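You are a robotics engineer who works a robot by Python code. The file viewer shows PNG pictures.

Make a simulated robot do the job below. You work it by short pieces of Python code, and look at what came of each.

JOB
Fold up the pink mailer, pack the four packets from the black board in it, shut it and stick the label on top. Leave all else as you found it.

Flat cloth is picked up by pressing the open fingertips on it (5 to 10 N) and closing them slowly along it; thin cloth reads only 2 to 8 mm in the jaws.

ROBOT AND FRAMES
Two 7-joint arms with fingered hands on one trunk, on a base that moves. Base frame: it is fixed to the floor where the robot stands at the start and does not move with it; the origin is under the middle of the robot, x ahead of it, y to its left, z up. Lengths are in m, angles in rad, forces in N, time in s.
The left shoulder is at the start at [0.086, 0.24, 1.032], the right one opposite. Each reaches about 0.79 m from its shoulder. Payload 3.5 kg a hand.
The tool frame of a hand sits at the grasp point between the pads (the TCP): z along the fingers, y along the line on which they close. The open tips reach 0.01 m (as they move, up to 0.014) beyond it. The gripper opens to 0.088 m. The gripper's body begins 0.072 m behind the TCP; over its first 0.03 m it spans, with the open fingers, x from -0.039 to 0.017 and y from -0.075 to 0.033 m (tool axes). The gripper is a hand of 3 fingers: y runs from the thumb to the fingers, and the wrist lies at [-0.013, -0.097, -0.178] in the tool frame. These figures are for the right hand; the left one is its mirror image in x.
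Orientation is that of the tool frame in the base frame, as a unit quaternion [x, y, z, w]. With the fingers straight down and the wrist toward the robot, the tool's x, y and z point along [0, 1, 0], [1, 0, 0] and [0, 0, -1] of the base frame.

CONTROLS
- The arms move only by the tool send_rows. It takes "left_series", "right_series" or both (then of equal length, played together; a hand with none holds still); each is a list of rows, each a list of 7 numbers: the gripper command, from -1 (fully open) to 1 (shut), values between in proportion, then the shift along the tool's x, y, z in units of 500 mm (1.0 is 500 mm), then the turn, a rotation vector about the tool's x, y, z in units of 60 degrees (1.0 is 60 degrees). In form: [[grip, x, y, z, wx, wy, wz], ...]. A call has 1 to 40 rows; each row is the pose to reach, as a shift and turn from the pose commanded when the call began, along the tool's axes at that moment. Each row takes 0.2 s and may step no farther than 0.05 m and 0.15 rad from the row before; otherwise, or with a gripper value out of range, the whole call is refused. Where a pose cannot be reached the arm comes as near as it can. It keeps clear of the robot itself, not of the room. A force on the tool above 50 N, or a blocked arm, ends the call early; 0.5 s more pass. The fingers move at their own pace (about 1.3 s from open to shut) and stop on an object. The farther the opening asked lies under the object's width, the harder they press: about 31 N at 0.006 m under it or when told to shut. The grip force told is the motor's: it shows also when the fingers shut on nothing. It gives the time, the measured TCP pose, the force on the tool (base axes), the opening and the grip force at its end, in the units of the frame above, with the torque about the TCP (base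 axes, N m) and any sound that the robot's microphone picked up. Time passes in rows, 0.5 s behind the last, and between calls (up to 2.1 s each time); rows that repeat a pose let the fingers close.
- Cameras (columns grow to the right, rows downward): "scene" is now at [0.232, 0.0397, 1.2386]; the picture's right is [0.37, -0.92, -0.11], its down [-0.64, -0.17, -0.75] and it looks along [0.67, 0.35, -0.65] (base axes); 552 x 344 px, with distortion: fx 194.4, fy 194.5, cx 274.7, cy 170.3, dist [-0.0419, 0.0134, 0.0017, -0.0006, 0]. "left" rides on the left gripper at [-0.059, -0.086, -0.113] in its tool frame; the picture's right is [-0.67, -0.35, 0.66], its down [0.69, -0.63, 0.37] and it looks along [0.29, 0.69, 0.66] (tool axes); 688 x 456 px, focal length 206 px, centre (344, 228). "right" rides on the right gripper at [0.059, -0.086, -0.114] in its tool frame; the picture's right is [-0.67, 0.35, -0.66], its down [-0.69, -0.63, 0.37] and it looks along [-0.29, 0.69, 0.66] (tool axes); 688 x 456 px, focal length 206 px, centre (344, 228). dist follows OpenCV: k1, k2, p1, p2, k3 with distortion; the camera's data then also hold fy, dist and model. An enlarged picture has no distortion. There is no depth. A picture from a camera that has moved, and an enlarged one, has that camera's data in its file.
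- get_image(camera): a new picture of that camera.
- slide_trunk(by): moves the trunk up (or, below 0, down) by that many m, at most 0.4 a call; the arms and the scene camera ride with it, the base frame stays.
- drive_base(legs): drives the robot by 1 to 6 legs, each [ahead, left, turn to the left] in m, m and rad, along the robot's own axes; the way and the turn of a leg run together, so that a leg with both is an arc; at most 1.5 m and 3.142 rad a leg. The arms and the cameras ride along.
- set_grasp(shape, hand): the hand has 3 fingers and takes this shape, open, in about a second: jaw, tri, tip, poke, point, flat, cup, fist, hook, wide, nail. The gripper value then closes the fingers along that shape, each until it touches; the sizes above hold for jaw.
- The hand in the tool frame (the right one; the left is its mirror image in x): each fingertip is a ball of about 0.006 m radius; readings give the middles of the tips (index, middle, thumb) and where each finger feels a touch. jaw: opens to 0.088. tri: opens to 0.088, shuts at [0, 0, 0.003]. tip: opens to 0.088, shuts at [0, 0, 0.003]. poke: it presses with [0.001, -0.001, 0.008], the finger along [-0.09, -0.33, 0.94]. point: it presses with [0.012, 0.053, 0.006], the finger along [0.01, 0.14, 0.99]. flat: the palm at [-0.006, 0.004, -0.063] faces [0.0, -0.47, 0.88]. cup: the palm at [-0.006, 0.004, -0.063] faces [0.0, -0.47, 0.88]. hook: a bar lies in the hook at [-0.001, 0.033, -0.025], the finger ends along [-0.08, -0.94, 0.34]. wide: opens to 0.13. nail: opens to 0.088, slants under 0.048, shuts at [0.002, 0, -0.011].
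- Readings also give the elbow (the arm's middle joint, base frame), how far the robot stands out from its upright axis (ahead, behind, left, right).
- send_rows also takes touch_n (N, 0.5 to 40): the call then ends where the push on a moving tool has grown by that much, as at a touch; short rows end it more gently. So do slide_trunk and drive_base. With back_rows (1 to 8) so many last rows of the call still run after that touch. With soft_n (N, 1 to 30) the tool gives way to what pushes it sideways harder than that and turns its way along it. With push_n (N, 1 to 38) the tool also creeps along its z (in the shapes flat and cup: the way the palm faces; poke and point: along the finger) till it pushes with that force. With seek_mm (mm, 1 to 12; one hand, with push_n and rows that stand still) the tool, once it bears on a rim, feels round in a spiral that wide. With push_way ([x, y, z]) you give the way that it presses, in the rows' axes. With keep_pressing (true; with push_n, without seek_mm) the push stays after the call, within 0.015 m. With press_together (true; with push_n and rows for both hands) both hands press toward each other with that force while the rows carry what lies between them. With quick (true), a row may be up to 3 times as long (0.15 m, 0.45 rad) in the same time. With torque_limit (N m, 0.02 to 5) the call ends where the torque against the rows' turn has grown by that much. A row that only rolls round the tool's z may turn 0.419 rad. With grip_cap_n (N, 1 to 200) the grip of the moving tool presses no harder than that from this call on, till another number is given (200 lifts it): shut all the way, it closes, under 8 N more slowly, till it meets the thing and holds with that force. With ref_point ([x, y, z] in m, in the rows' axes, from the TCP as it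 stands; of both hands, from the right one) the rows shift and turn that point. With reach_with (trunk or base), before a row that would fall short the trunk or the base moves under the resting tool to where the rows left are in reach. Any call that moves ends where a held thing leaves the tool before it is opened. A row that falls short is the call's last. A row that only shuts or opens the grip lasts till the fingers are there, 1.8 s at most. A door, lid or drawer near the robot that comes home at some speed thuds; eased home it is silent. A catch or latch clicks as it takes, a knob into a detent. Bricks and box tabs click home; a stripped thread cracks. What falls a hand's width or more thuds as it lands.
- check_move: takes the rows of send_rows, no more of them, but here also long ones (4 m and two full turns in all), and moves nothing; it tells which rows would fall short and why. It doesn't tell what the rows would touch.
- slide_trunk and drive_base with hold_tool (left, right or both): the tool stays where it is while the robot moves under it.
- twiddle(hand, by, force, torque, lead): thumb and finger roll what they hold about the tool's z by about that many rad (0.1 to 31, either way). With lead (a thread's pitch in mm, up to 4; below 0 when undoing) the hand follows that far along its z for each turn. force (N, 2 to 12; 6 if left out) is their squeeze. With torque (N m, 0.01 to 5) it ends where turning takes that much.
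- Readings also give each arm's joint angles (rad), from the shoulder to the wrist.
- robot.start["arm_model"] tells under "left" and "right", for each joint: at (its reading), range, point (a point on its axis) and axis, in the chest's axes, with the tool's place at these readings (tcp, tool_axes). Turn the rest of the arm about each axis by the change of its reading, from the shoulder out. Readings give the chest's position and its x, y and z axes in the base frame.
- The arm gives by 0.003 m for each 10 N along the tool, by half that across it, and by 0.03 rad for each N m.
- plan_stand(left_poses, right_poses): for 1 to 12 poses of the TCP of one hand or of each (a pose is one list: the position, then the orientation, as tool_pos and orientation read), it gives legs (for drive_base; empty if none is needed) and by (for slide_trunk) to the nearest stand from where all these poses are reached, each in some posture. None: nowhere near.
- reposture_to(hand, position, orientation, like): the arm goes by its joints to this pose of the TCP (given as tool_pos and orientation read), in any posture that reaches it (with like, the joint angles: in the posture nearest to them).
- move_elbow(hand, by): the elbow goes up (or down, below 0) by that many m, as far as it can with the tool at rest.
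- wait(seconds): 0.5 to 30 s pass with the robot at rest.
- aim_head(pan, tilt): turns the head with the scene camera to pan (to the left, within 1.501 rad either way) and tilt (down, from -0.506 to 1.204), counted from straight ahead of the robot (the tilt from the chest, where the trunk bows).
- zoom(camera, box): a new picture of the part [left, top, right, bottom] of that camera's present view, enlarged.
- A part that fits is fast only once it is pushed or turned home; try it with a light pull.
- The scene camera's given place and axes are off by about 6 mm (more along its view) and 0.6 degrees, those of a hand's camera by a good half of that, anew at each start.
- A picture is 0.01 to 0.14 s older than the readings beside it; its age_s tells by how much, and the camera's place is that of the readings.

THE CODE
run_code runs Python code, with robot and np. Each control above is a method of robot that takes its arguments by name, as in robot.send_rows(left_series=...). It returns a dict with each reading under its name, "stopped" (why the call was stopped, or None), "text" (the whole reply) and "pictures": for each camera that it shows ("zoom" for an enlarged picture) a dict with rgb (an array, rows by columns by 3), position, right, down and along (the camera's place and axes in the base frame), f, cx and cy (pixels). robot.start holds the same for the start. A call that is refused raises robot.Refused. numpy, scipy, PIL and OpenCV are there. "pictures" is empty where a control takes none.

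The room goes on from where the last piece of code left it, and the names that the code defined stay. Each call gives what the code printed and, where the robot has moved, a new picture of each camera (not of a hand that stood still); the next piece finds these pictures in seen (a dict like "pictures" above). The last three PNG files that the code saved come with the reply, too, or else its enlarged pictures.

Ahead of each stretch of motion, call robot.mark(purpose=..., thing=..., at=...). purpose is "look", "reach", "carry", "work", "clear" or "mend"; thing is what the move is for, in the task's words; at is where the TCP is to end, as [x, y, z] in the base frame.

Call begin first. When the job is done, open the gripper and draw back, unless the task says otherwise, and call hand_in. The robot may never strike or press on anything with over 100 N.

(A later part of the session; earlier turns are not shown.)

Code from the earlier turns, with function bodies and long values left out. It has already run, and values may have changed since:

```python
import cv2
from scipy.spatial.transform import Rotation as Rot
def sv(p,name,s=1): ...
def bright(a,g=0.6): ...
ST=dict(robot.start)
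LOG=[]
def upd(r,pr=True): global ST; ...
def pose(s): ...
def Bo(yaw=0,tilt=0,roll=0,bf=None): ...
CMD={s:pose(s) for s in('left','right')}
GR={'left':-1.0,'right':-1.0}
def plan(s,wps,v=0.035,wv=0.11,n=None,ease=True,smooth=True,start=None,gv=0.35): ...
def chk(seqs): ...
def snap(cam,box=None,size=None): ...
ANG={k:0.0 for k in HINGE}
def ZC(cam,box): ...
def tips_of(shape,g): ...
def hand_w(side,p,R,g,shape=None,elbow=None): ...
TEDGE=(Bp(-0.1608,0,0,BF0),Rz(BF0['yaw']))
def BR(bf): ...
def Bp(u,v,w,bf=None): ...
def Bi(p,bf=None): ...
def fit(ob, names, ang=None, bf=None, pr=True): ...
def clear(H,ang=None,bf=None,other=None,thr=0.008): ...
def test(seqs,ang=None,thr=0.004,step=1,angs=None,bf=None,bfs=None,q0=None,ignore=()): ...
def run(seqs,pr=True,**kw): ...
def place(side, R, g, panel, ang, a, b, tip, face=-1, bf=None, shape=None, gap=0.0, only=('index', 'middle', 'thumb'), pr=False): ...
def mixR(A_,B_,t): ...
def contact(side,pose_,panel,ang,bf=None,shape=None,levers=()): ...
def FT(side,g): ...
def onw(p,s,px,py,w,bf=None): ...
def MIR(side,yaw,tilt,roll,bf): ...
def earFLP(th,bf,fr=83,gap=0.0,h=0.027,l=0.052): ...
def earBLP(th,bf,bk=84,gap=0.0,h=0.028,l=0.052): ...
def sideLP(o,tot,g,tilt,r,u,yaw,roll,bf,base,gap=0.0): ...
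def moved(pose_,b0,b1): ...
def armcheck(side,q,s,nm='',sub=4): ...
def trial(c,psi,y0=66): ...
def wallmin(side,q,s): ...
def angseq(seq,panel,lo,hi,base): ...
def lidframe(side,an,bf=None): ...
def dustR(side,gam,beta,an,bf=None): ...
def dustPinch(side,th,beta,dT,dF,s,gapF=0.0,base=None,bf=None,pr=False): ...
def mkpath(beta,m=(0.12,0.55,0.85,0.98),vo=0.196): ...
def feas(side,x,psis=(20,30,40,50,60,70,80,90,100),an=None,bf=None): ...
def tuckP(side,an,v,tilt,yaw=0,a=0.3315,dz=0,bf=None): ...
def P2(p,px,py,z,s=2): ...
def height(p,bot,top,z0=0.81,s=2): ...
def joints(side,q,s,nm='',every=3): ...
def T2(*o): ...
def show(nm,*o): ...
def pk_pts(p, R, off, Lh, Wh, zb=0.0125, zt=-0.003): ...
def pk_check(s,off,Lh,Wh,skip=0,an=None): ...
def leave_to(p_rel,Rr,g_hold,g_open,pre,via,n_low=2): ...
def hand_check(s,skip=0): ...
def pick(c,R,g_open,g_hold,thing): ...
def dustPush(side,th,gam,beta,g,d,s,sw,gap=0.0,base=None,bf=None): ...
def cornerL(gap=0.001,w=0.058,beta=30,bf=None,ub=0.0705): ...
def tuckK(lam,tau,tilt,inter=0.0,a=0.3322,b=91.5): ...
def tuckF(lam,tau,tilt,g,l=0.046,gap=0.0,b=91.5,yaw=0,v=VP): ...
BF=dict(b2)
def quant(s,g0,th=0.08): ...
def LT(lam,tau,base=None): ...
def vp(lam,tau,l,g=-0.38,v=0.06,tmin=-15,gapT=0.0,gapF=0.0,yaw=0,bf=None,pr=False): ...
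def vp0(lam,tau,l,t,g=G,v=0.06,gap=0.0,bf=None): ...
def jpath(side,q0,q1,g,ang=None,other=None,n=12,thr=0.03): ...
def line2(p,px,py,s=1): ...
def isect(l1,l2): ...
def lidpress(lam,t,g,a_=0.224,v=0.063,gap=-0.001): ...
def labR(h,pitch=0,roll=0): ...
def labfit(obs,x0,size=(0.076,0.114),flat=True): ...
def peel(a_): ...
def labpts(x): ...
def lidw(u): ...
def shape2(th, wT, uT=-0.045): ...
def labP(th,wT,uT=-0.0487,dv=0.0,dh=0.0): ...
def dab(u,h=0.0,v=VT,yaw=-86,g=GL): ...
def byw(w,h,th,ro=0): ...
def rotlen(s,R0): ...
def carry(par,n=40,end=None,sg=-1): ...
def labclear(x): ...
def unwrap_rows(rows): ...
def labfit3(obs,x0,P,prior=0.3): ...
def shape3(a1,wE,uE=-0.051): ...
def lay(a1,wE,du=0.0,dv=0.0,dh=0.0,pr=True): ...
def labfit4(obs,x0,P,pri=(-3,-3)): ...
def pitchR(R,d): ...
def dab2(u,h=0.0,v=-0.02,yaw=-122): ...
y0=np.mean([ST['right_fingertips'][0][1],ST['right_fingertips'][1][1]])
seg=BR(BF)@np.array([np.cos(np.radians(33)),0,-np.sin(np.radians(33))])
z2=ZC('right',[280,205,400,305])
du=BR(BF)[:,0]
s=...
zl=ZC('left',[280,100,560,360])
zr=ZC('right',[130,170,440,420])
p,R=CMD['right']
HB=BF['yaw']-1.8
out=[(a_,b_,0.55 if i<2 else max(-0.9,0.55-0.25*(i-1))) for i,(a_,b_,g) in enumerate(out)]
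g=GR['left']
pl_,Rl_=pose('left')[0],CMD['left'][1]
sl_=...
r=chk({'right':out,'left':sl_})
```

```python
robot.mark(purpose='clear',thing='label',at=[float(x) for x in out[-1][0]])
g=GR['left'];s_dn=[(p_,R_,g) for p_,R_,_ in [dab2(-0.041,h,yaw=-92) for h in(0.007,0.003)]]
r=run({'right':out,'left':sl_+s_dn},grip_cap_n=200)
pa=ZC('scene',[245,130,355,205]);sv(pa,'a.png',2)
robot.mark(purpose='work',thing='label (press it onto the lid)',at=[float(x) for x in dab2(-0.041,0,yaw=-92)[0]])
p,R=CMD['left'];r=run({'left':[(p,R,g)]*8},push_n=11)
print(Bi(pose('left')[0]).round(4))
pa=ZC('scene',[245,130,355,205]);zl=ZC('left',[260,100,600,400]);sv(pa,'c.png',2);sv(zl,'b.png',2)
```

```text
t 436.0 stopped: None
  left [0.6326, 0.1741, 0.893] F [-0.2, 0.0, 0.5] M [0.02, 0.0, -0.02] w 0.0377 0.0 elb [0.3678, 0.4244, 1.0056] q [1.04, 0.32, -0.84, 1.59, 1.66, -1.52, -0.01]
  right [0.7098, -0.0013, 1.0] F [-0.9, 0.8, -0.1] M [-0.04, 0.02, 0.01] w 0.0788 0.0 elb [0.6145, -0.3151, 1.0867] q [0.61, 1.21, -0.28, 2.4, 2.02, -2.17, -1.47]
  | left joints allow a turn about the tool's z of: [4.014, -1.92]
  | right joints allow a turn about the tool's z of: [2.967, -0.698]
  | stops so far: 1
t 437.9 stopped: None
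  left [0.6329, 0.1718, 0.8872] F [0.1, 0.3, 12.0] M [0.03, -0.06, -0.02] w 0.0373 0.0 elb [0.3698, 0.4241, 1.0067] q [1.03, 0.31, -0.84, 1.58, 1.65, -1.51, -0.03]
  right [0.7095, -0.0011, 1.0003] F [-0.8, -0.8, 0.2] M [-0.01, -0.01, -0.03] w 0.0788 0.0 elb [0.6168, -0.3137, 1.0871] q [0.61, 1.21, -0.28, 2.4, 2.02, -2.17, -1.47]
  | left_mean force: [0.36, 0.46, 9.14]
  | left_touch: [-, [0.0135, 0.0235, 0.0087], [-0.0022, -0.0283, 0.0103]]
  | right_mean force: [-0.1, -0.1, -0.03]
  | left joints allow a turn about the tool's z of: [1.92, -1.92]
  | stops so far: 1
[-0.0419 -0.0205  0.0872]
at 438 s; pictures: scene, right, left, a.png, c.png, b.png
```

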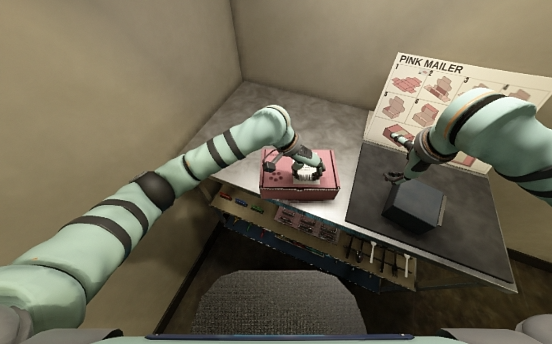

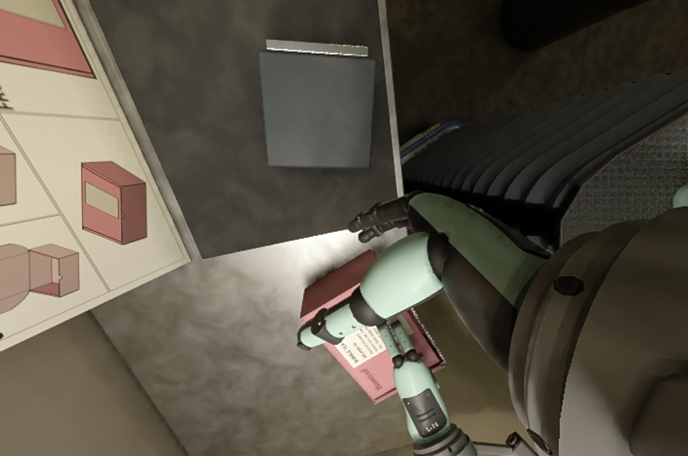

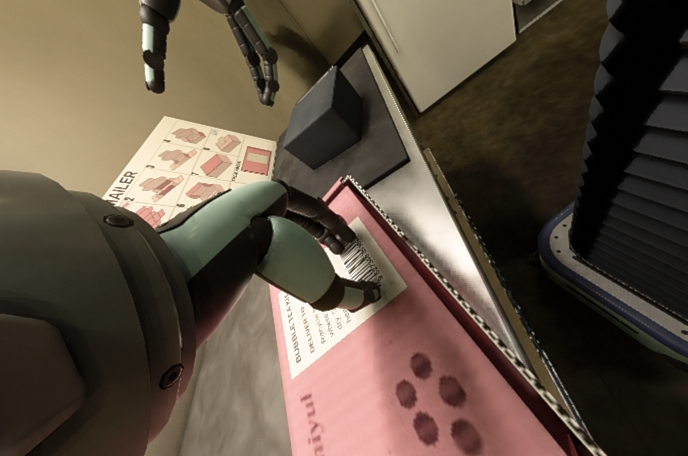

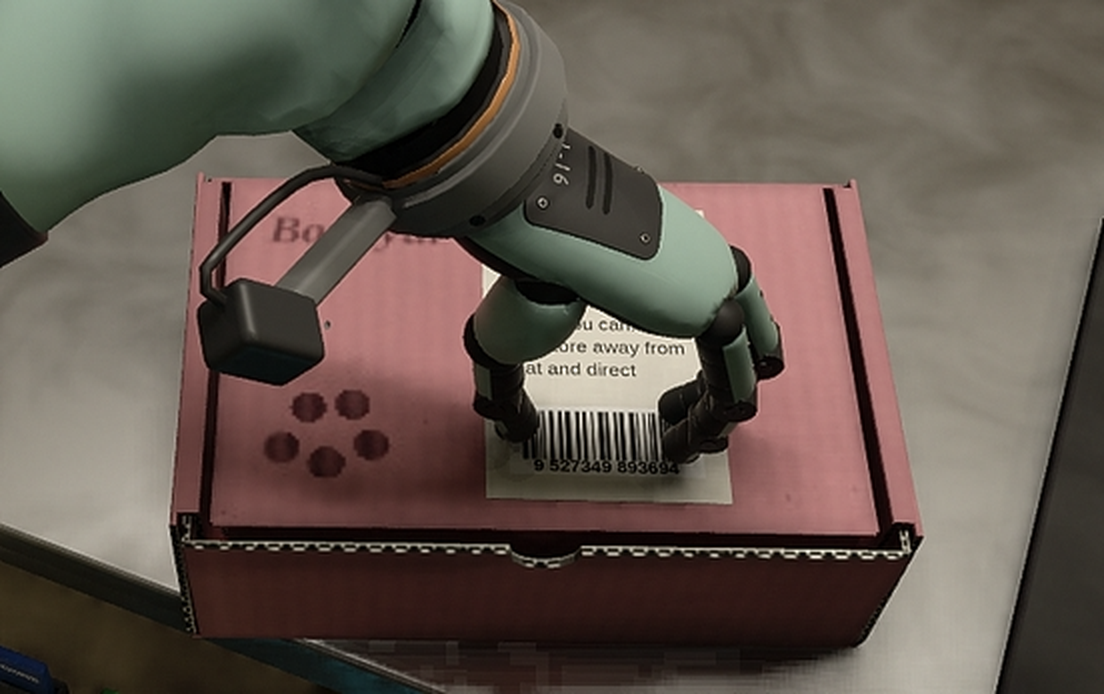

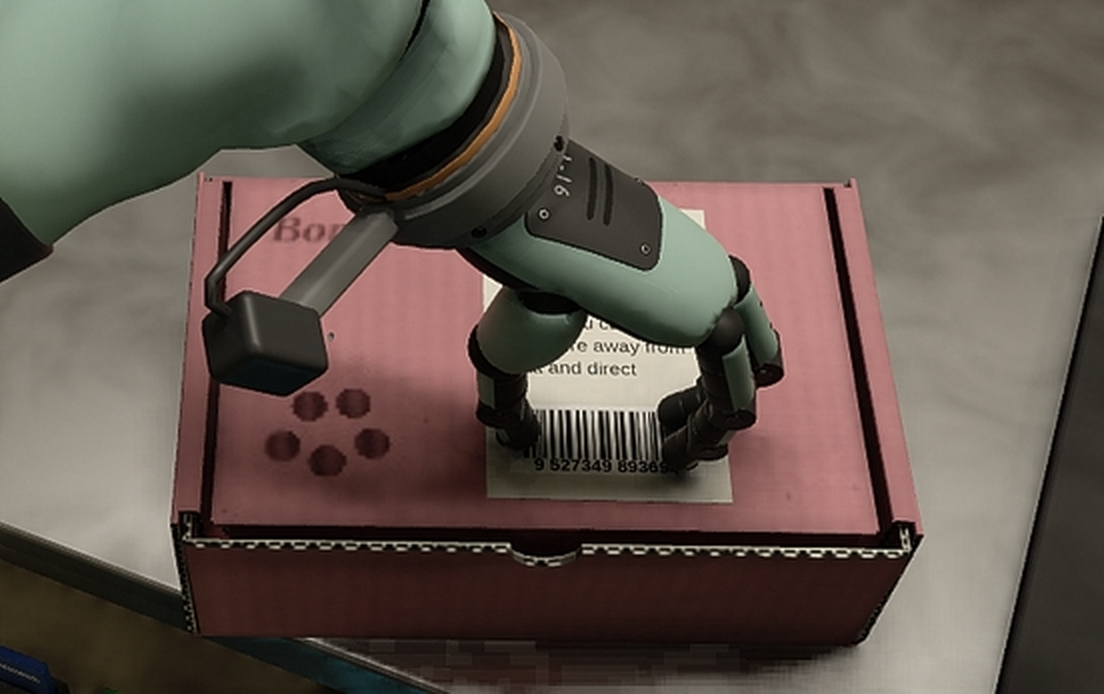

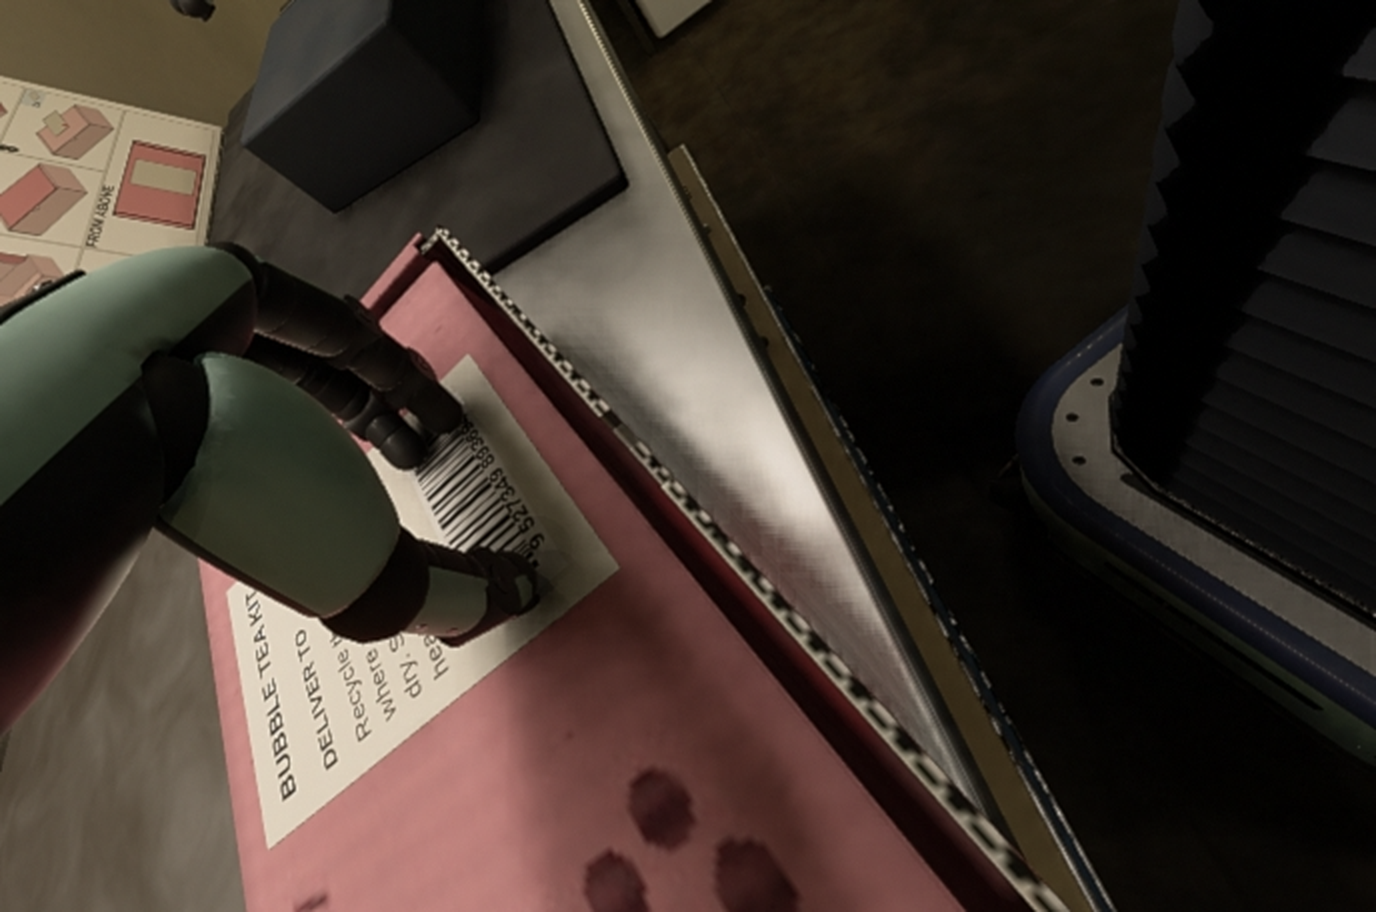

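```python
p,R=CMD['left'];g=GR['left'];du=BR(BF)[:,0]
s=[(p+du*d,R,g) for d in(0,0,0.002,0.005,0.008,0.010)]
robot.mark(purpose='work',thing='label (smooth it onto the lid)',at=[float(x) for x in dab2(0.035,0,yaw=-92)[0]])
r=run({'left':s},push_n=5)
print(Bi(pose('left')[0]).round(4),(BR(BF).T@np.array(ST['left_force'])).round(2))
pa=ZC('scene',[245,130,355,205]);sv(pa,'c.png',2)
```

```text
t 439.6 stopped: None
  left [0.6426, 0.1771, 0.889] F [-1.6, -1.2, 3.9] M [-0.11, -0.08, -0.05] w 0.0382 0.1 elb [0.3721, 0.4235, 1.008] q [1.04, 0.3, -0.84, 1.54, 1.67, -1.51, -0.06]
  right [0.7096, -0.0013, 1.0003] F [-1.0, 0.3, -0.1] M [0.01, 0.02, -0.02] w 0.0788 0.1 elb [0.6168, -0.3137, 1.0871] q [0.61, 1.21, -0.28, 2.4, 2.02, -2.17, -1.47]
  | left_touch: [-, [0.0121, 0.0267, 0.0099], -]
  | left joints allow a turn about the tool's z of: [1.571, -1.92]
  | stops so far: 1
[-0.0309 -0.0202  0.089 ] [-1.97 -0.35  3.9 ]
at 440 s; pictures: scene, left, c.png
```

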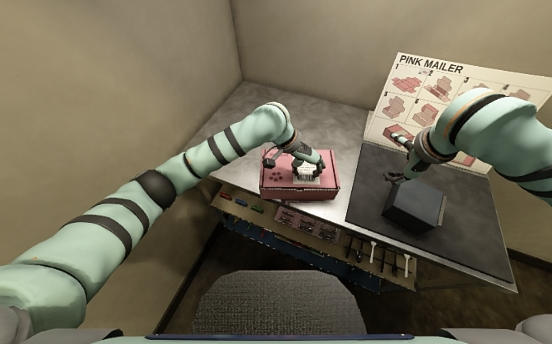

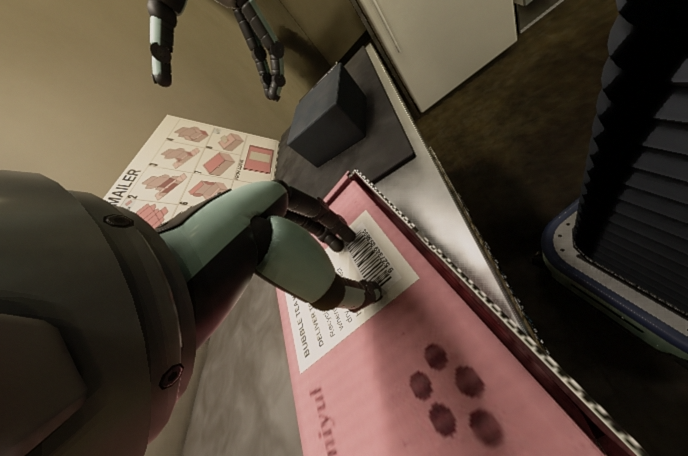

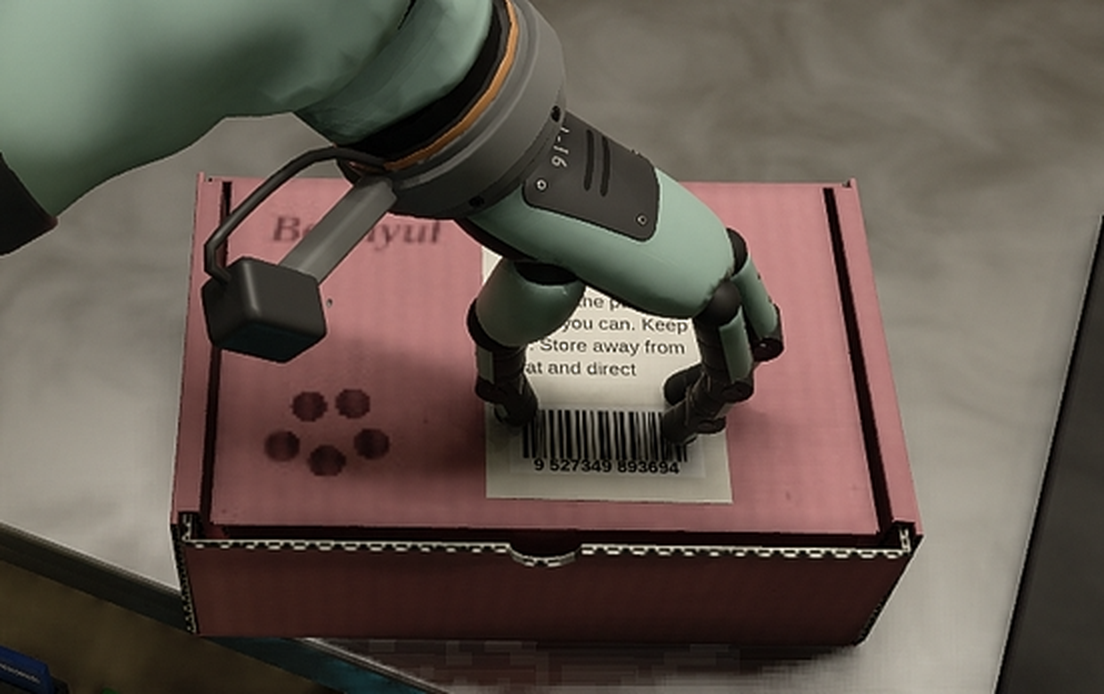

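```python
p,R=CMD['left'];g=GR['left'];R1=Bo(-92,1.0,0)
N=9;s=[(p+du*0.064*t+[0,0,0.0019*t],mixR(R,R1,min(1,3*t)),g) for t in np.arange(1,N+1)/N]
r=run({'left':s},push_n=6)
print(Bi(pose('left')[0]).round(4),(BR(BF).T@np.array(ST['left_force'])).round(2))
robot.mark(purpose='work',thing='label (press it onto the lid)',at=[float(x) for x in pose('left')[0]])
p,R=CMD['left'];r=run({'left':[(p,R,g)]*4},push_n=11)
pa=ZC('scene',[245,130,355,205]);zl=ZC('left',[260,100,600,400]);sv(pa,'c.png',2);sv(zl,'b.png',2)
```

```text
t 441.9 stopped: None
  left [0.6972, 0.2062, 0.8899] F [-2.7, -1.7, 5.9] M [0.08, 0.02, 0.03] w 0.0371 0.0 elb [0.3994, 0.4038, 1.0295] q [1.15, 0.23, -0.77, 1.22, 1.74, -1.5, -0.28]
  right [0.7095, -0.0016, 1.0002] F [-0.1, 0.9, -0.5] M [-0.01, 0.01, 0.05] w 0.0788 0.0 elb [0.615, -0.3135, 1.0841] q [0.61, 1.21, -0.28, 2.4, 2.02, -2.18, -1.47]
  | left_touch: [-, [0.0127, 0.0239, 0.0099], [-0.0027, -0.0284, 0.0097]]
  | left joints allow a turn about the tool's z of: [0.698, -2.269]
  | stops so far: 1
[ 0.031  -0.0189  0.0899] [-3.18 -0.29  5.9 ]
t 442.9 stopped: None
  left [0.6973, 0.2057, 0.8899] F [-1.7, -2.5, 11.7] M [0.05, -0.02, 0.01] w 0.0375 0.0 elb [0.4008, 0.4023, 1.0304] q [1.14, 0.23, -0.77, 1.21, 1.73, -1.5, -0.29]
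  right [0.7103, -0.0032, 1.0003] F [0.3, 0.3, 0.1] M [-0.02, 0.01, 0.0] w 0.0788 0.1 elb [0.615, -0.3135, 1.0841] q [0.61, 1.21, -0.28, 2.4, 2.02, -2.18, -1.47]
  | left_mean force: [-2.56, -1.63, 9.42]
  | left_touch: [-, [0.0122, 0.0229, 0.0101], [-0.0026, -0.0287, 0.0106]]
  | right_mean force: [0.11, 0.0, -0.01]
  | left joints allow a turn about the tool's z of: [0.698, -2.094]
  | stops so far: 1
at 443 s; pictures: scene, left, c.png, b.png
```

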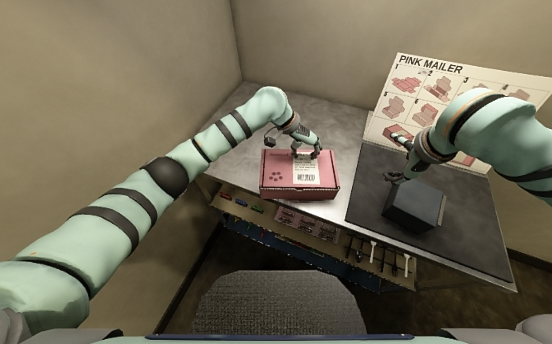

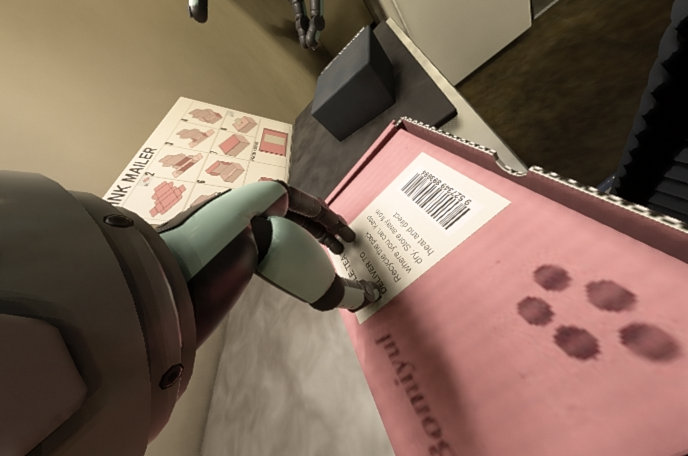

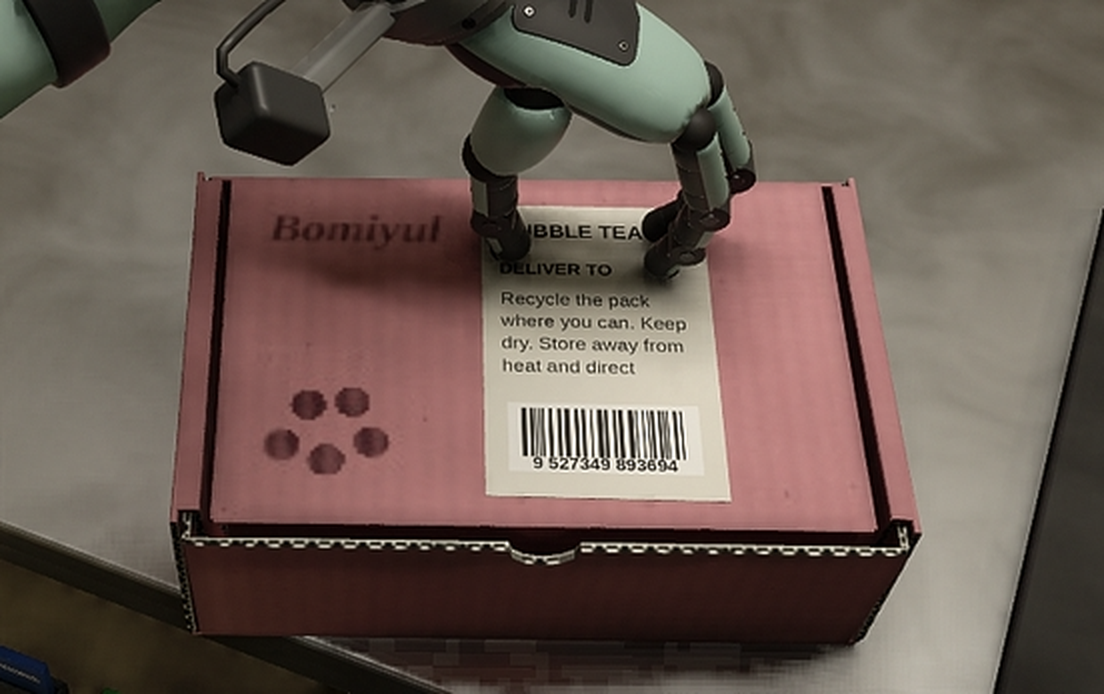

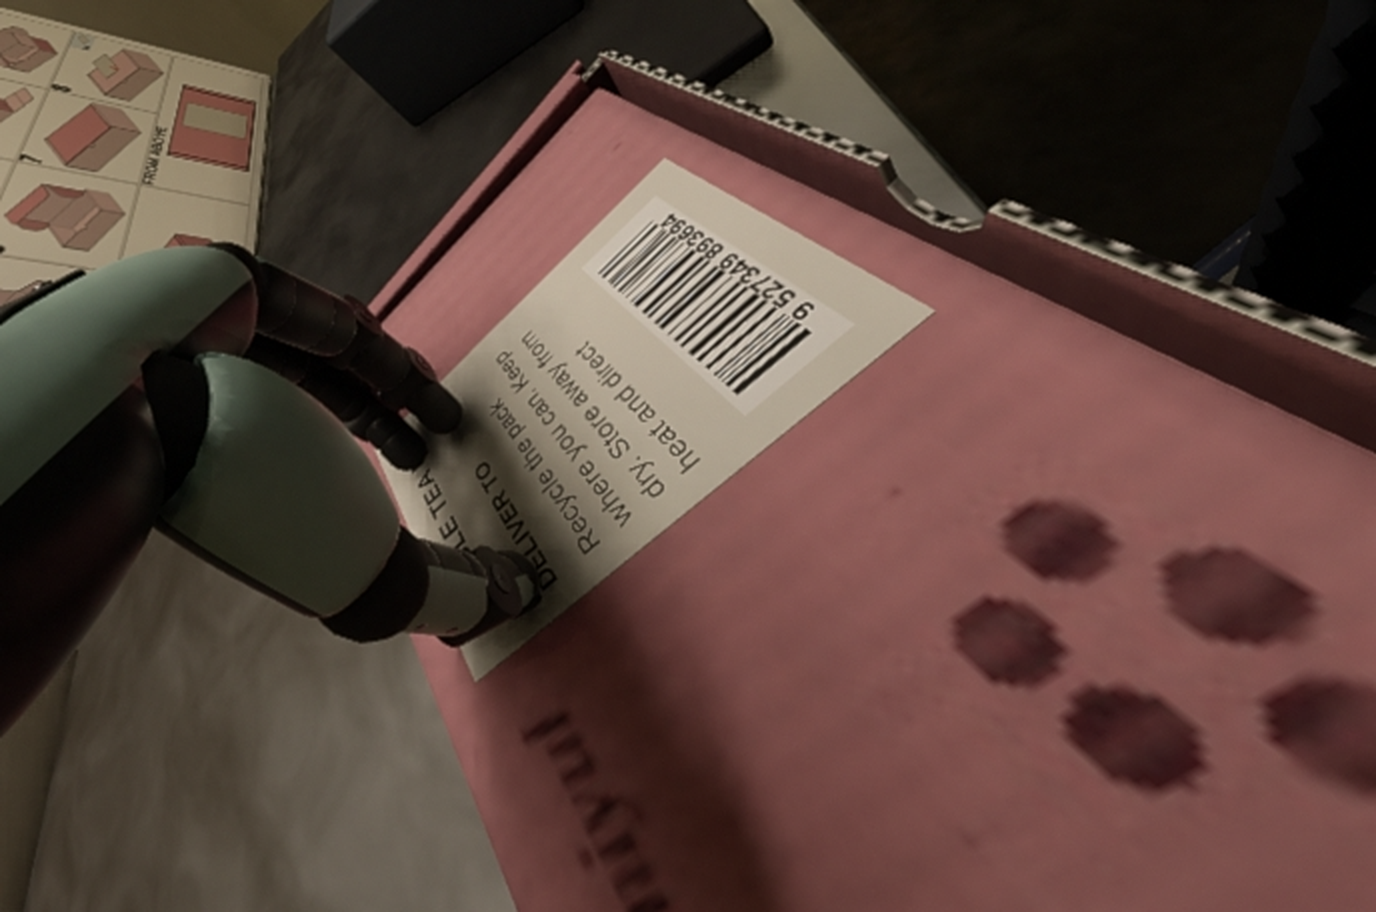

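```python
ob=[(pa,2,'lid',0.1465,0.1025,0.0,231,181),(pa,2,'lid',0.1465,-0.1025,0.0,821,186),(pa,2,'lid',0.28,0.1025,0.0,212,521),(pa,2,'lid',0.28,-0.1025,0.0,876,532),(pa,2,'front',-0.069,0.114,0,191,633),(pa,2,'front',-0.069,-0.114,0,855,645),(pa,2,'front',-0.147,0.111,0.0015,182,541),(pa,2,'front',-0.147,-0.111,0.0015,908,553)]
a,b=fit(ob,['x','y','yaw','front','lid']);ANG.update(a);BF.update(b)
e1,e2=P2(pa,5,523,0.8),P2(pa,430,680,0.8);n_=np.cross([0,0,1],e2-e1);n_/=np.linalg.norm(n_);n_*=np.sign(n_[0])
print('corner inside edge',[round(float((Bp(-0.0705,v_,0)-e1)@n_),4) for v_ in(0.1145,0,-0.1145)],'centre',((BF['c']-e1)@n_).round(3),((Bp(-0.0705,0.1145,0)-TEDGE[0])@TEDGE[1]).round(4))
g=GR['left'];Rp=Rot.from_rotvec(BR(BF)[:,1]*np.radians(-14)).as_matrix()@Bo(-88,0,0);print((BR(BF).T@Rp[:,2]).round(2))
Mt=tips_of('jaw',g)[1]*[-1,1,1]
Pc=place('left',Rp,g,'front',ANG,-0.069-0.055,0.028,Mt,pr=True);print(Bi(Pc[0]).round(3),contact('left',Pc,'front',ANG))
du=BR(BF)[:,0];pl_,Rl_=pose('left')[0],CMD['left'][1]
wp=[(pl_+[0,0,0.014],Rl_,g),(Bp(-0.04,0.02,0.112),mixR(Rl_,Rp,0.5),g),(Pc[0]-du*0.017+[0,0,0.036],Rp,g),(Pc[0]-du*0.012+[0,0,0.004],Rp,g),(Pc[0]-du*0.002,Rp,g)]
sA=[(p_,R_,g) for p_,R_,_ in plan('left',wp,v=0.02,wv=0.06)]
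sB=[(Pc[0]+du*d,Rp,g) for d in(0.002,0.007,0.012,0.017,0.021,0.023)]
Q=test({'left':sA},ang=ANG,thr=0.008);q=armcheck('left',np.array(ST['left_joint angles']),sA+sB)
r=chk({'left':sA+sB});print([Bi(x[0]).round(3).tolist() for x in sA])
```

```text
{'front': 84.2, 'lid': 90.7} {'c': array([0.6599, 0.2079, 0.8   ]), 'yaw': np.float64(26.8838)} res mm [0.7 0.9 0.2 1.  0.2 0.1 0.  0.6]
corner inside edge [-0.0155, 0.0254, 0.0664] centre 0.091 [-0.0127 -0.0434  0.    ]
[ 0.24  0.   -0.97]
front 84 off 0.0072 middle2
[-0.092  0.052  0.056] middle2[6] at [-0.124  0.028] N [0.99 0.   0.1 ] levers []
near: {'l:index2-lid': (5, 0), 'l:middle2-lid': (4, 0), 'l:thumb2-lid': (5, 0), 'l:middle1-front': (5, 12), 'l:middle2-front': (2, 12)}
  left n 13 end q [ 0.73  0.54 -0.88  2.07  1.24 -1.42  0.07] elbow [0.27 0.47 0.96] limit margin 0.34 j 4 max dq 0.16 elb zmin 0.96
    [ 0.76  0.53 -0.86  1.98  1.28 -1.39 -0.01] elb [0.28 0.47 0.97] margin 0.34 4 wall (np.float64(0.093), 'elbow', 8) table 0.169 dq 0.16
check: 19 every row is in reach
left fingertips at the last pose, as now bent (base frame): [[0.583, 0.199, 0.853], [0.595, 0.207, 0.856], [0.563, 0.245, 0.854]]
[[0.033, -0.019, 0.092], [0.032, -0.019, 0.105], [0.021, -0.013, 0.108], [0.002, -0.002, 0.11], [-0.02, 0.01, 0.112], [-0.04, 0.02, 0.112], [-0.06, 0.03, 0.111], [-0.083, 0.04, 0.106], [-0.101, 0.049, 0.1], [-0.109, 0.052, 0.092], [-0.107, 0.052, 0.073], [-0.101, 0.052, 0.058], [-0.094, 0.052, 0.056]]
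at 443 s; pictures: scene
```

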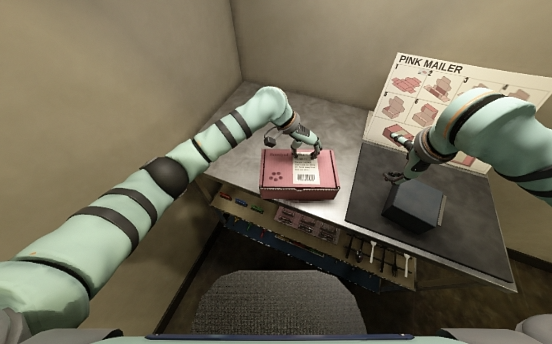

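```python
robot.mark(purpose='mend',thing='pink mailer (push its corner back onto the table)',at=[float(x) for x in sB[-1][0]])
r=run({'left':sA},pr=False)
r=run({'left':sB},touch_n=6)
pa=ZC('scene',[245,125,355,205]);sv(pa,'c.png',2)
```

```text
t 447.4 stopped: None
  left [0.5745, 0.2232, 0.8581] F [-1.7, -0.8, -0.3] M [0.02, -0.03, -0.05] w 0.0375 0.1 elb [0.2796, 0.4681, 0.9684] q [0.77, 0.54, -0.87, 2.0, 1.27, -1.39, 0.01]
  right [0.7105, -0.0001, 0.9994] F [-0.1, -0.1, 0.4] M [0.0, -0.03, 0.03] w 0.0788 0.0 elb [0.6153, -0.3152, 1.0884] q [0.61, 1.21, -0.28, 2.4, 2.02, -2.17, -1.48]
  | left_touch: [-, [0.0149, 0.0357, -0.0059], -]
  | left joints allow a turn about the tool's z of: [4.363, -1.571]
  | stops so far: 1
at 447 s; pictures: scene, left, c.png
```

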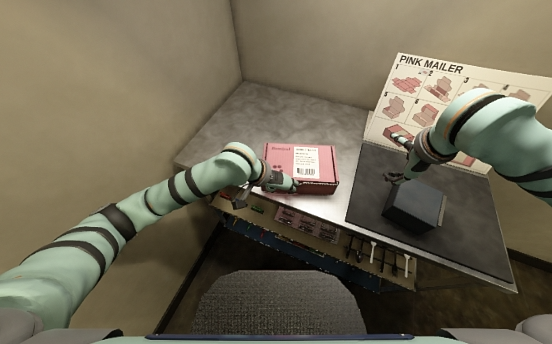

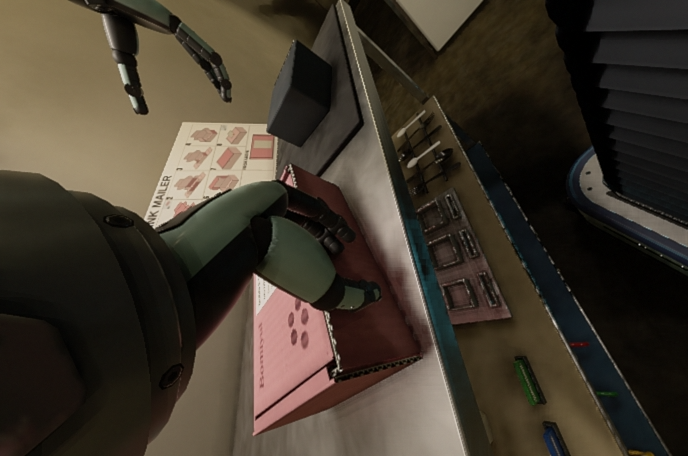

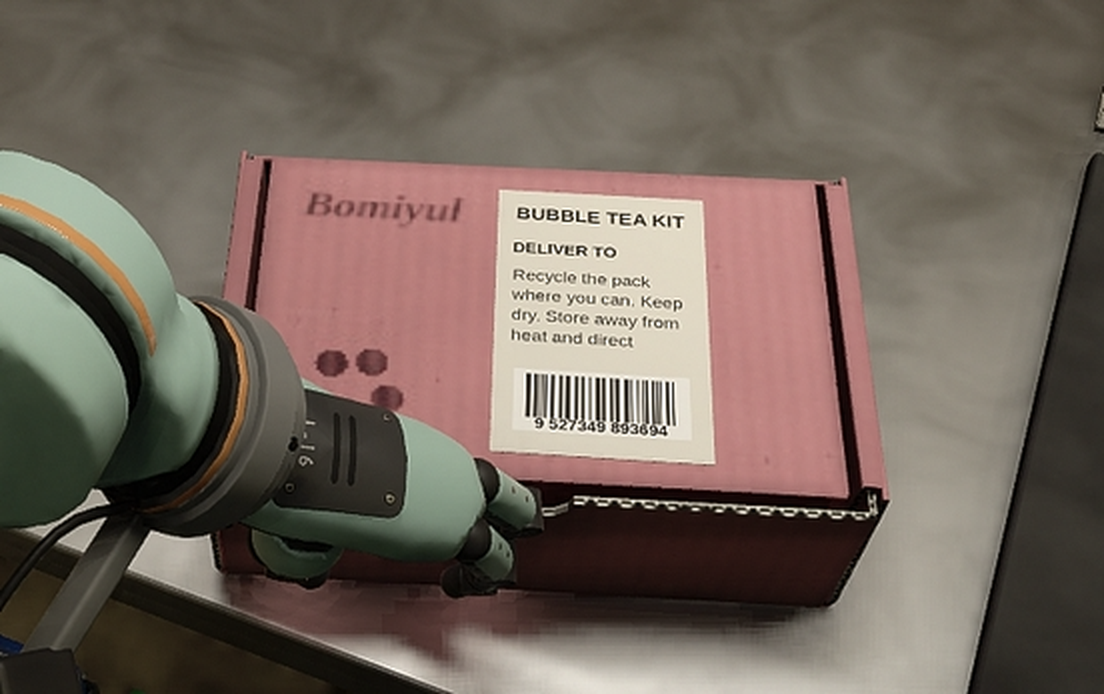

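```python
ob=[(pa,2,'lid',0.1465,0.1025,0.0,272,160),(pa,2,'lid',0.1465,-0.1025,0.0,814,183),(pa,2,'lid',0.28,-0.1025,0.0,848,498),(pa,2,'front',-0.069,0.114,0,216,571),(pa,2,'front',-0.069,-0.114,0,831,606),(pa,2,'front',-0.147,-0.111,0.0015,877,515)]
a,b=fit(ob,['x','y','yaw','front','lid']);ANG.update(a);BF.update(b)
p,R=CMD['left'];g=GR['left']
wp=[(p-du*0.015+[0,0,0.006],R,g),(p-du*0.022+[-0.005,0.02,0.065],R,-0.2),(np.array([0.575,0.345,0.99]),Bo(-70,10,0),-1.0)]
s=quant(plan('left',wp,v=0.025,wv=0.08),g)
pr_,Rr_=CMD['right'];sr=[(pr_,Rr_,-1.0)]*len(s)
Q=test({'left':s},ang=ANG,thr=0.008);q=armcheck('left',np.array(ST['left_joint angles']),s)
r=chk({'left':s});assert 'every row' in r['text']
robot.mark(purpose='clear',thing='pink mailer',at=[float(x) for x in s[-1][0]])
r=run({'left':s})
pa=ZC('scene',[245,125,355,205]);sv(pa,'c.png',2);pz=snap('scene')[0];sv(bright(pz['rgb'],0.8),'a.png',2);pb=snap('left')[0];sv(pb,'b.png',2)
```

```text
{'front': 84.5, 'lid': 91.0} {'c': array([0.682 , 0.2155, 0.8   ]), 'yaw': np.float64(24.2988)} res mm [0.4 0.6 1.  1.  0.5 0.4]
near: {'l:forearm-wall': (13, 9)}
  left n 10 end q [ 0.85  0.86 -0.51  1.97  1.87 -1.42  0.1 ] elbow [0.25 0.54 1.04] limit margin 0.34 j 4 max dq 0.09 elb zmin 0.97
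    [ 0.85  0.86 -0.51  1.96  1.87 -1.42  0.09] elb [0.25 0.54 1.04] margin 0.34 4 wall (np.float64(0.012), 'forearm', 9) table 0.176 dq 0.09
check: 10 every row is in reach
left fingertips at the last pose, as now bent (base frame): [[0.588, 0.324, 0.992], [0.598, 0.334, 0.992], [0.557, 0.362, 0.983]]
t 449.9 stopped: None
  left [0.575, 0.3456, 0.9901] F [-0.2, 0.2, -0.5] M [-0.01, -0.05, 0.0] w 0.0828 0.0 elb [0.2402, 0.5417, 1.0427] q [0.84, 0.86, -0.5, 1.98, 1.87, -1.42, 0.1]
  right [0.7103, 0.0004, 0.9994] F [0.7, -0.2, -0.5] M [0.0, -0.02, 0.02] w 0.0788 0.1 elb [0.6153, -0.3152, 1.0884] q [0.61, 1.21, -0.28, 2.4, 2.02, -2.17, -1.48]
  | left joints allow a turn about the tool's z of: [1.571, -1.745]
  | stops so far: 1
at 450 s; pictures: scene, left, c.png, a.png, b.png
```

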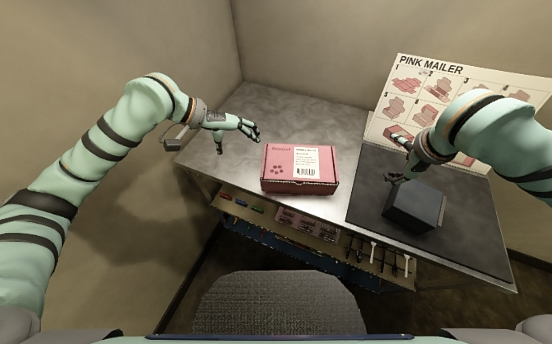

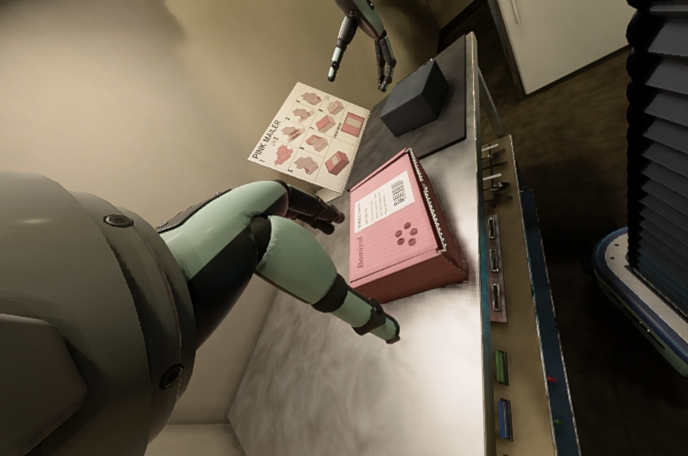

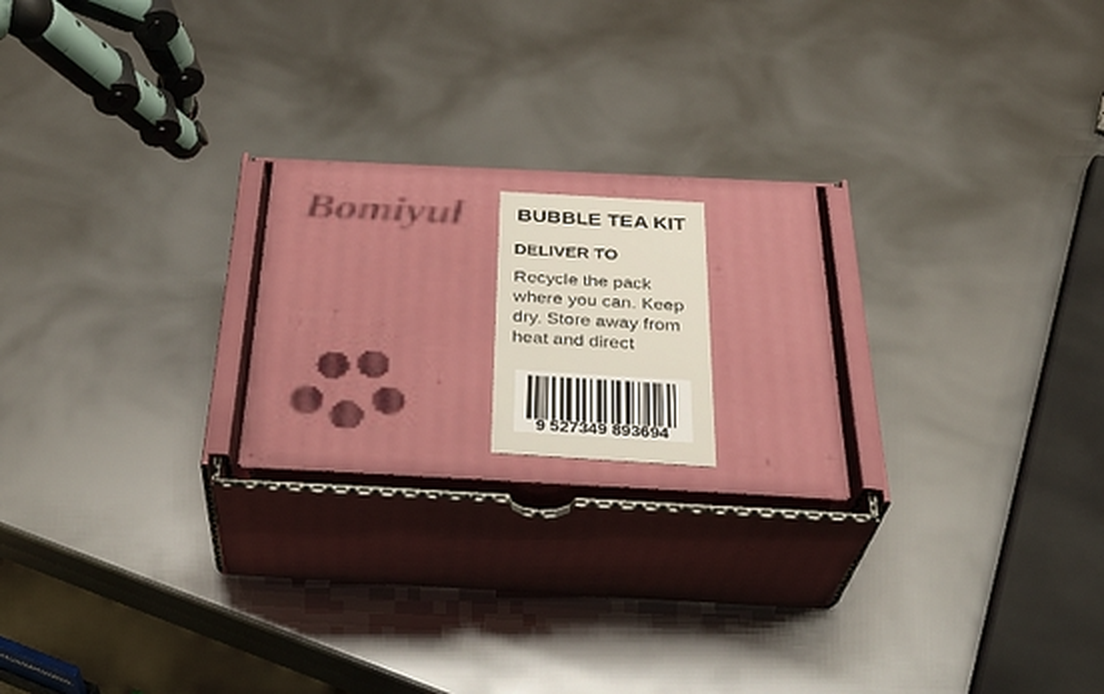

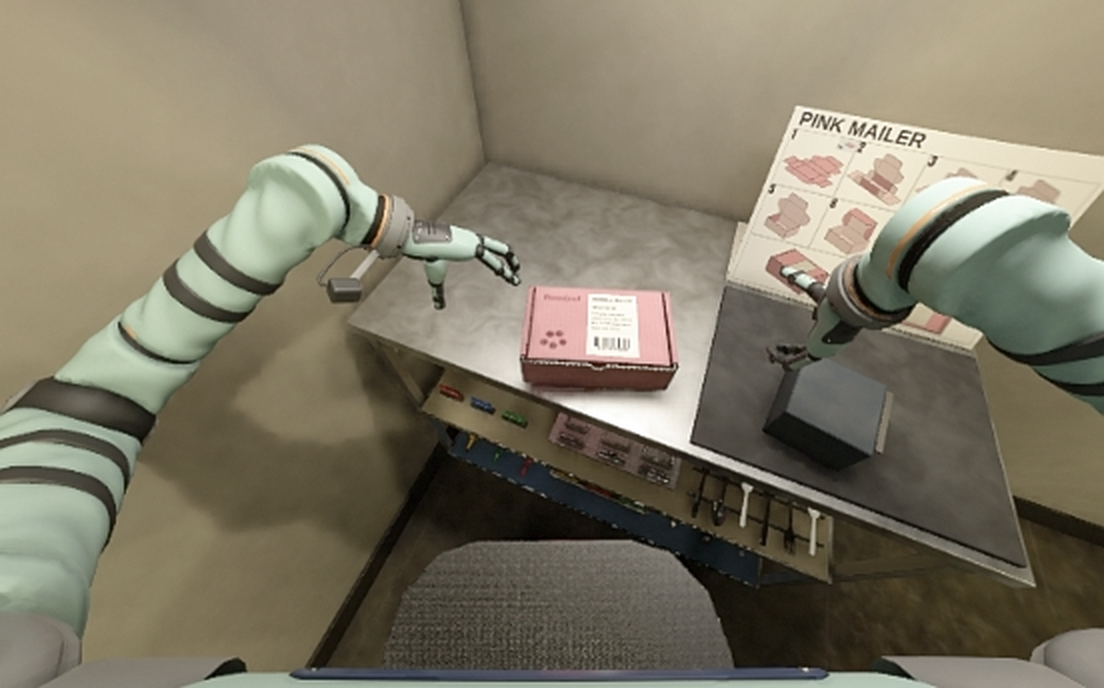

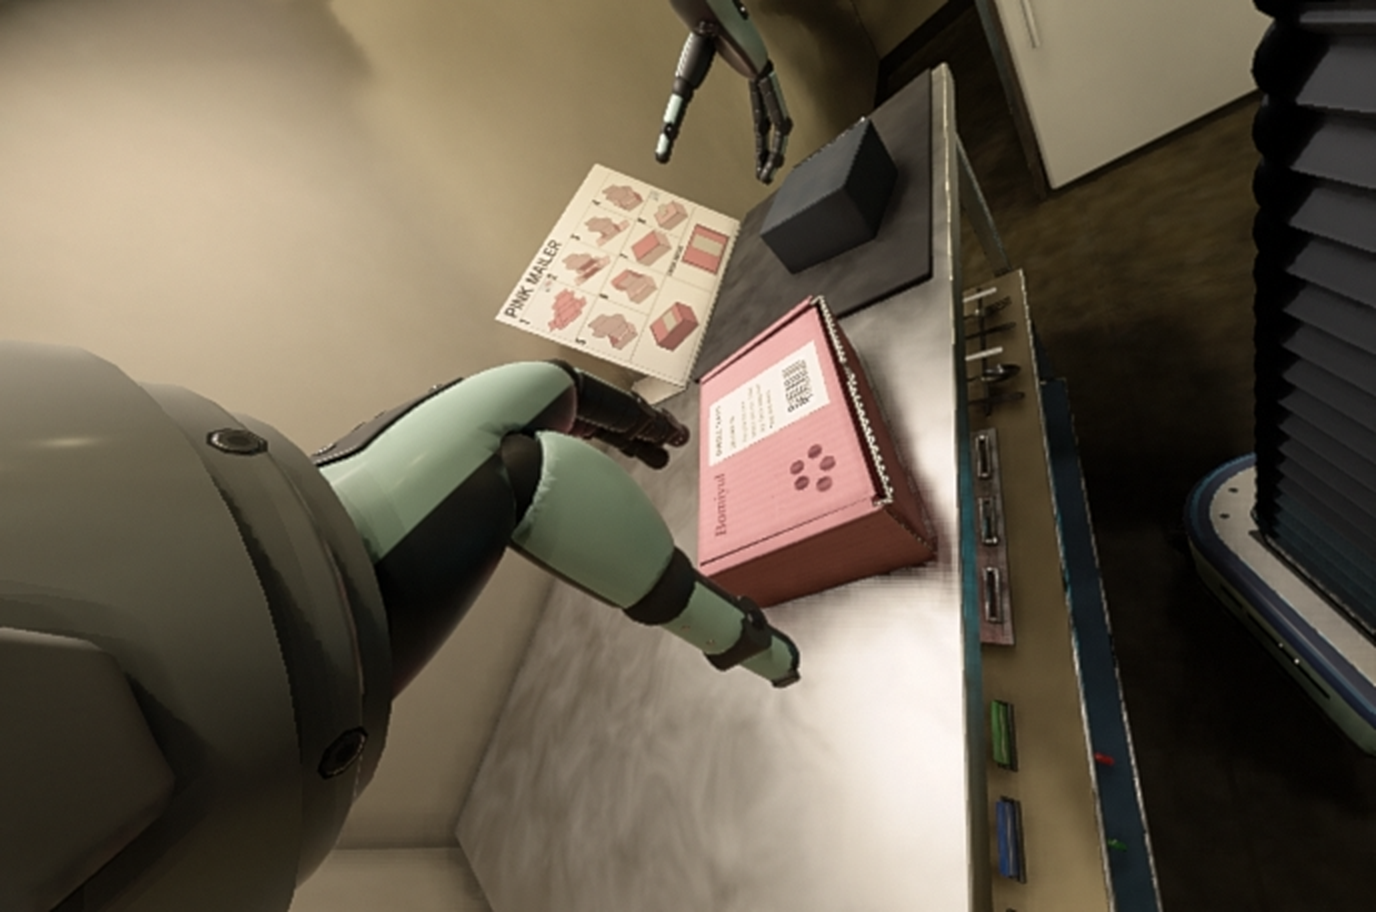

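```python
r=upd(robot.wait(seconds=5),False);print([l for l in r['text'].split('\n') if any(w in l for w in('mean force','touch','leant','sound','stops'))])
pa3=ZC('scene',[245,125,355,205]);sv(pa3,'c.png',2)
print('picture change',np.abs(pa3['rgb'].astype(float)-pa['rgb']).mean().round(2))
Hh=cv2.getPerspectiveTransform(np.float32([[273,162],[816,186],[849,500],[239,466]]),np.float32([[.0675,.1025],[.0675,-.1025],[-.0675,-.1025],[-.0675,.1025]]))
Lc=cv2.perspectiveTransform(np.float32([[[501,192],[705,202],[717,466],[491,452]]]),Hh)[0];print(Lc.round(4),Lc.mean(0))
for i,l in enumerate(LOG):
    t=[x for x in l['text'].split('\n') if any(w in x for w in('leant','thud','click','crack','struck','blocked','bump','left the tool'))]
    if t: print(i,l['text'].split('\n')[0],t)
```

```text
['left_mean force: [-0.09, -0.03, 0.12]', 'right_mean force: [-0.02, -0.1, -0.03]', 'stops so far: 1']
picture change 1.92
[[ 0.0578  0.0153]
 [ 0.0574 -0.0608]
 [-0.0571 -0.0595]
 [-0.0565  0.0169]] [ 0.0004 -0.022 ]
23 time: 51.7 ['the right forearm leant on something, up to 19 N', 'stopped in row 11 (right hand): the arm was blocked (forearm on something outside); the commanded pose is now the measured one']
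24 time: 53.3 ['the right forearm leant on something, up to 7 N']
25 time: 54.8 ['the right forearm leant on something, up to 8 N']
26 time: 56.5 ['the right forearm leant on something, up to 9 N']
27 time: 58.4 ['the right forearm leant on something, up to 8 N']
81 time: 229.0 ['heard: click, click']
89 time: 260.6 ['heard: click, click']
at 455 s; pictures: scene, c.png
```

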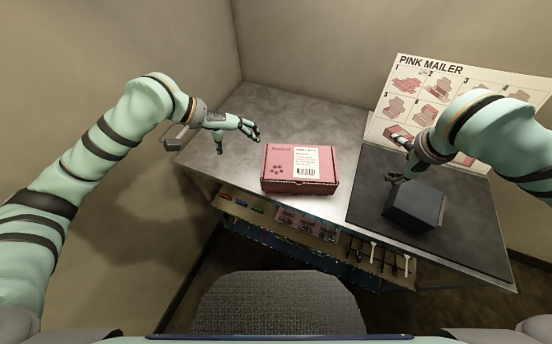

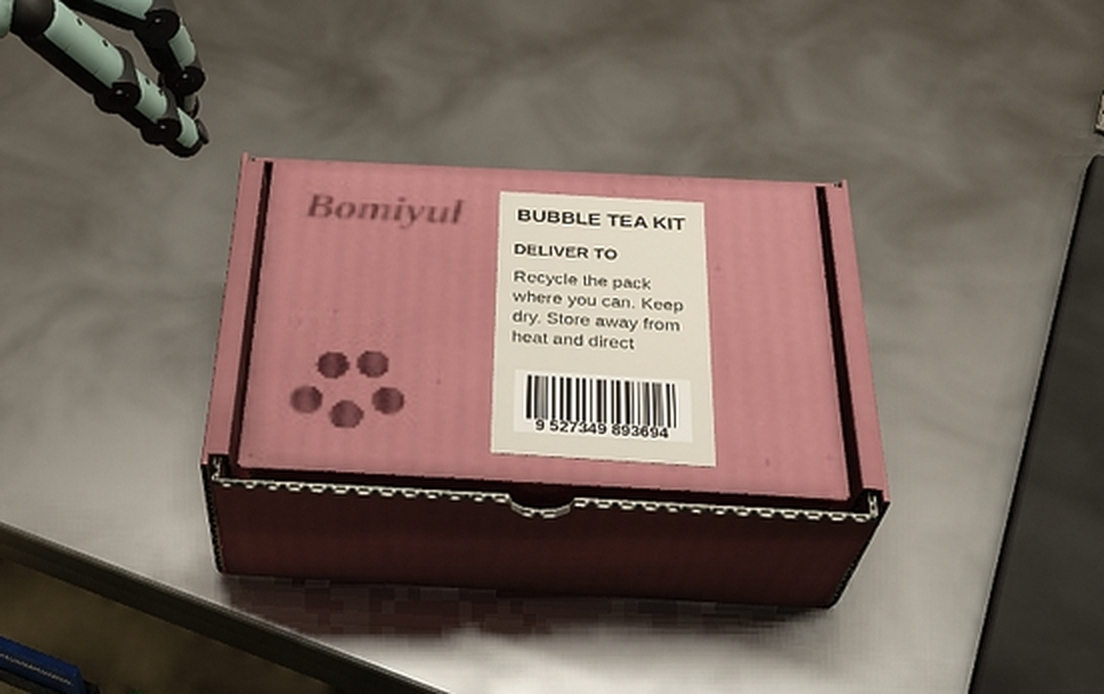

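Request:
hand_in()

```text
Handed in.
```

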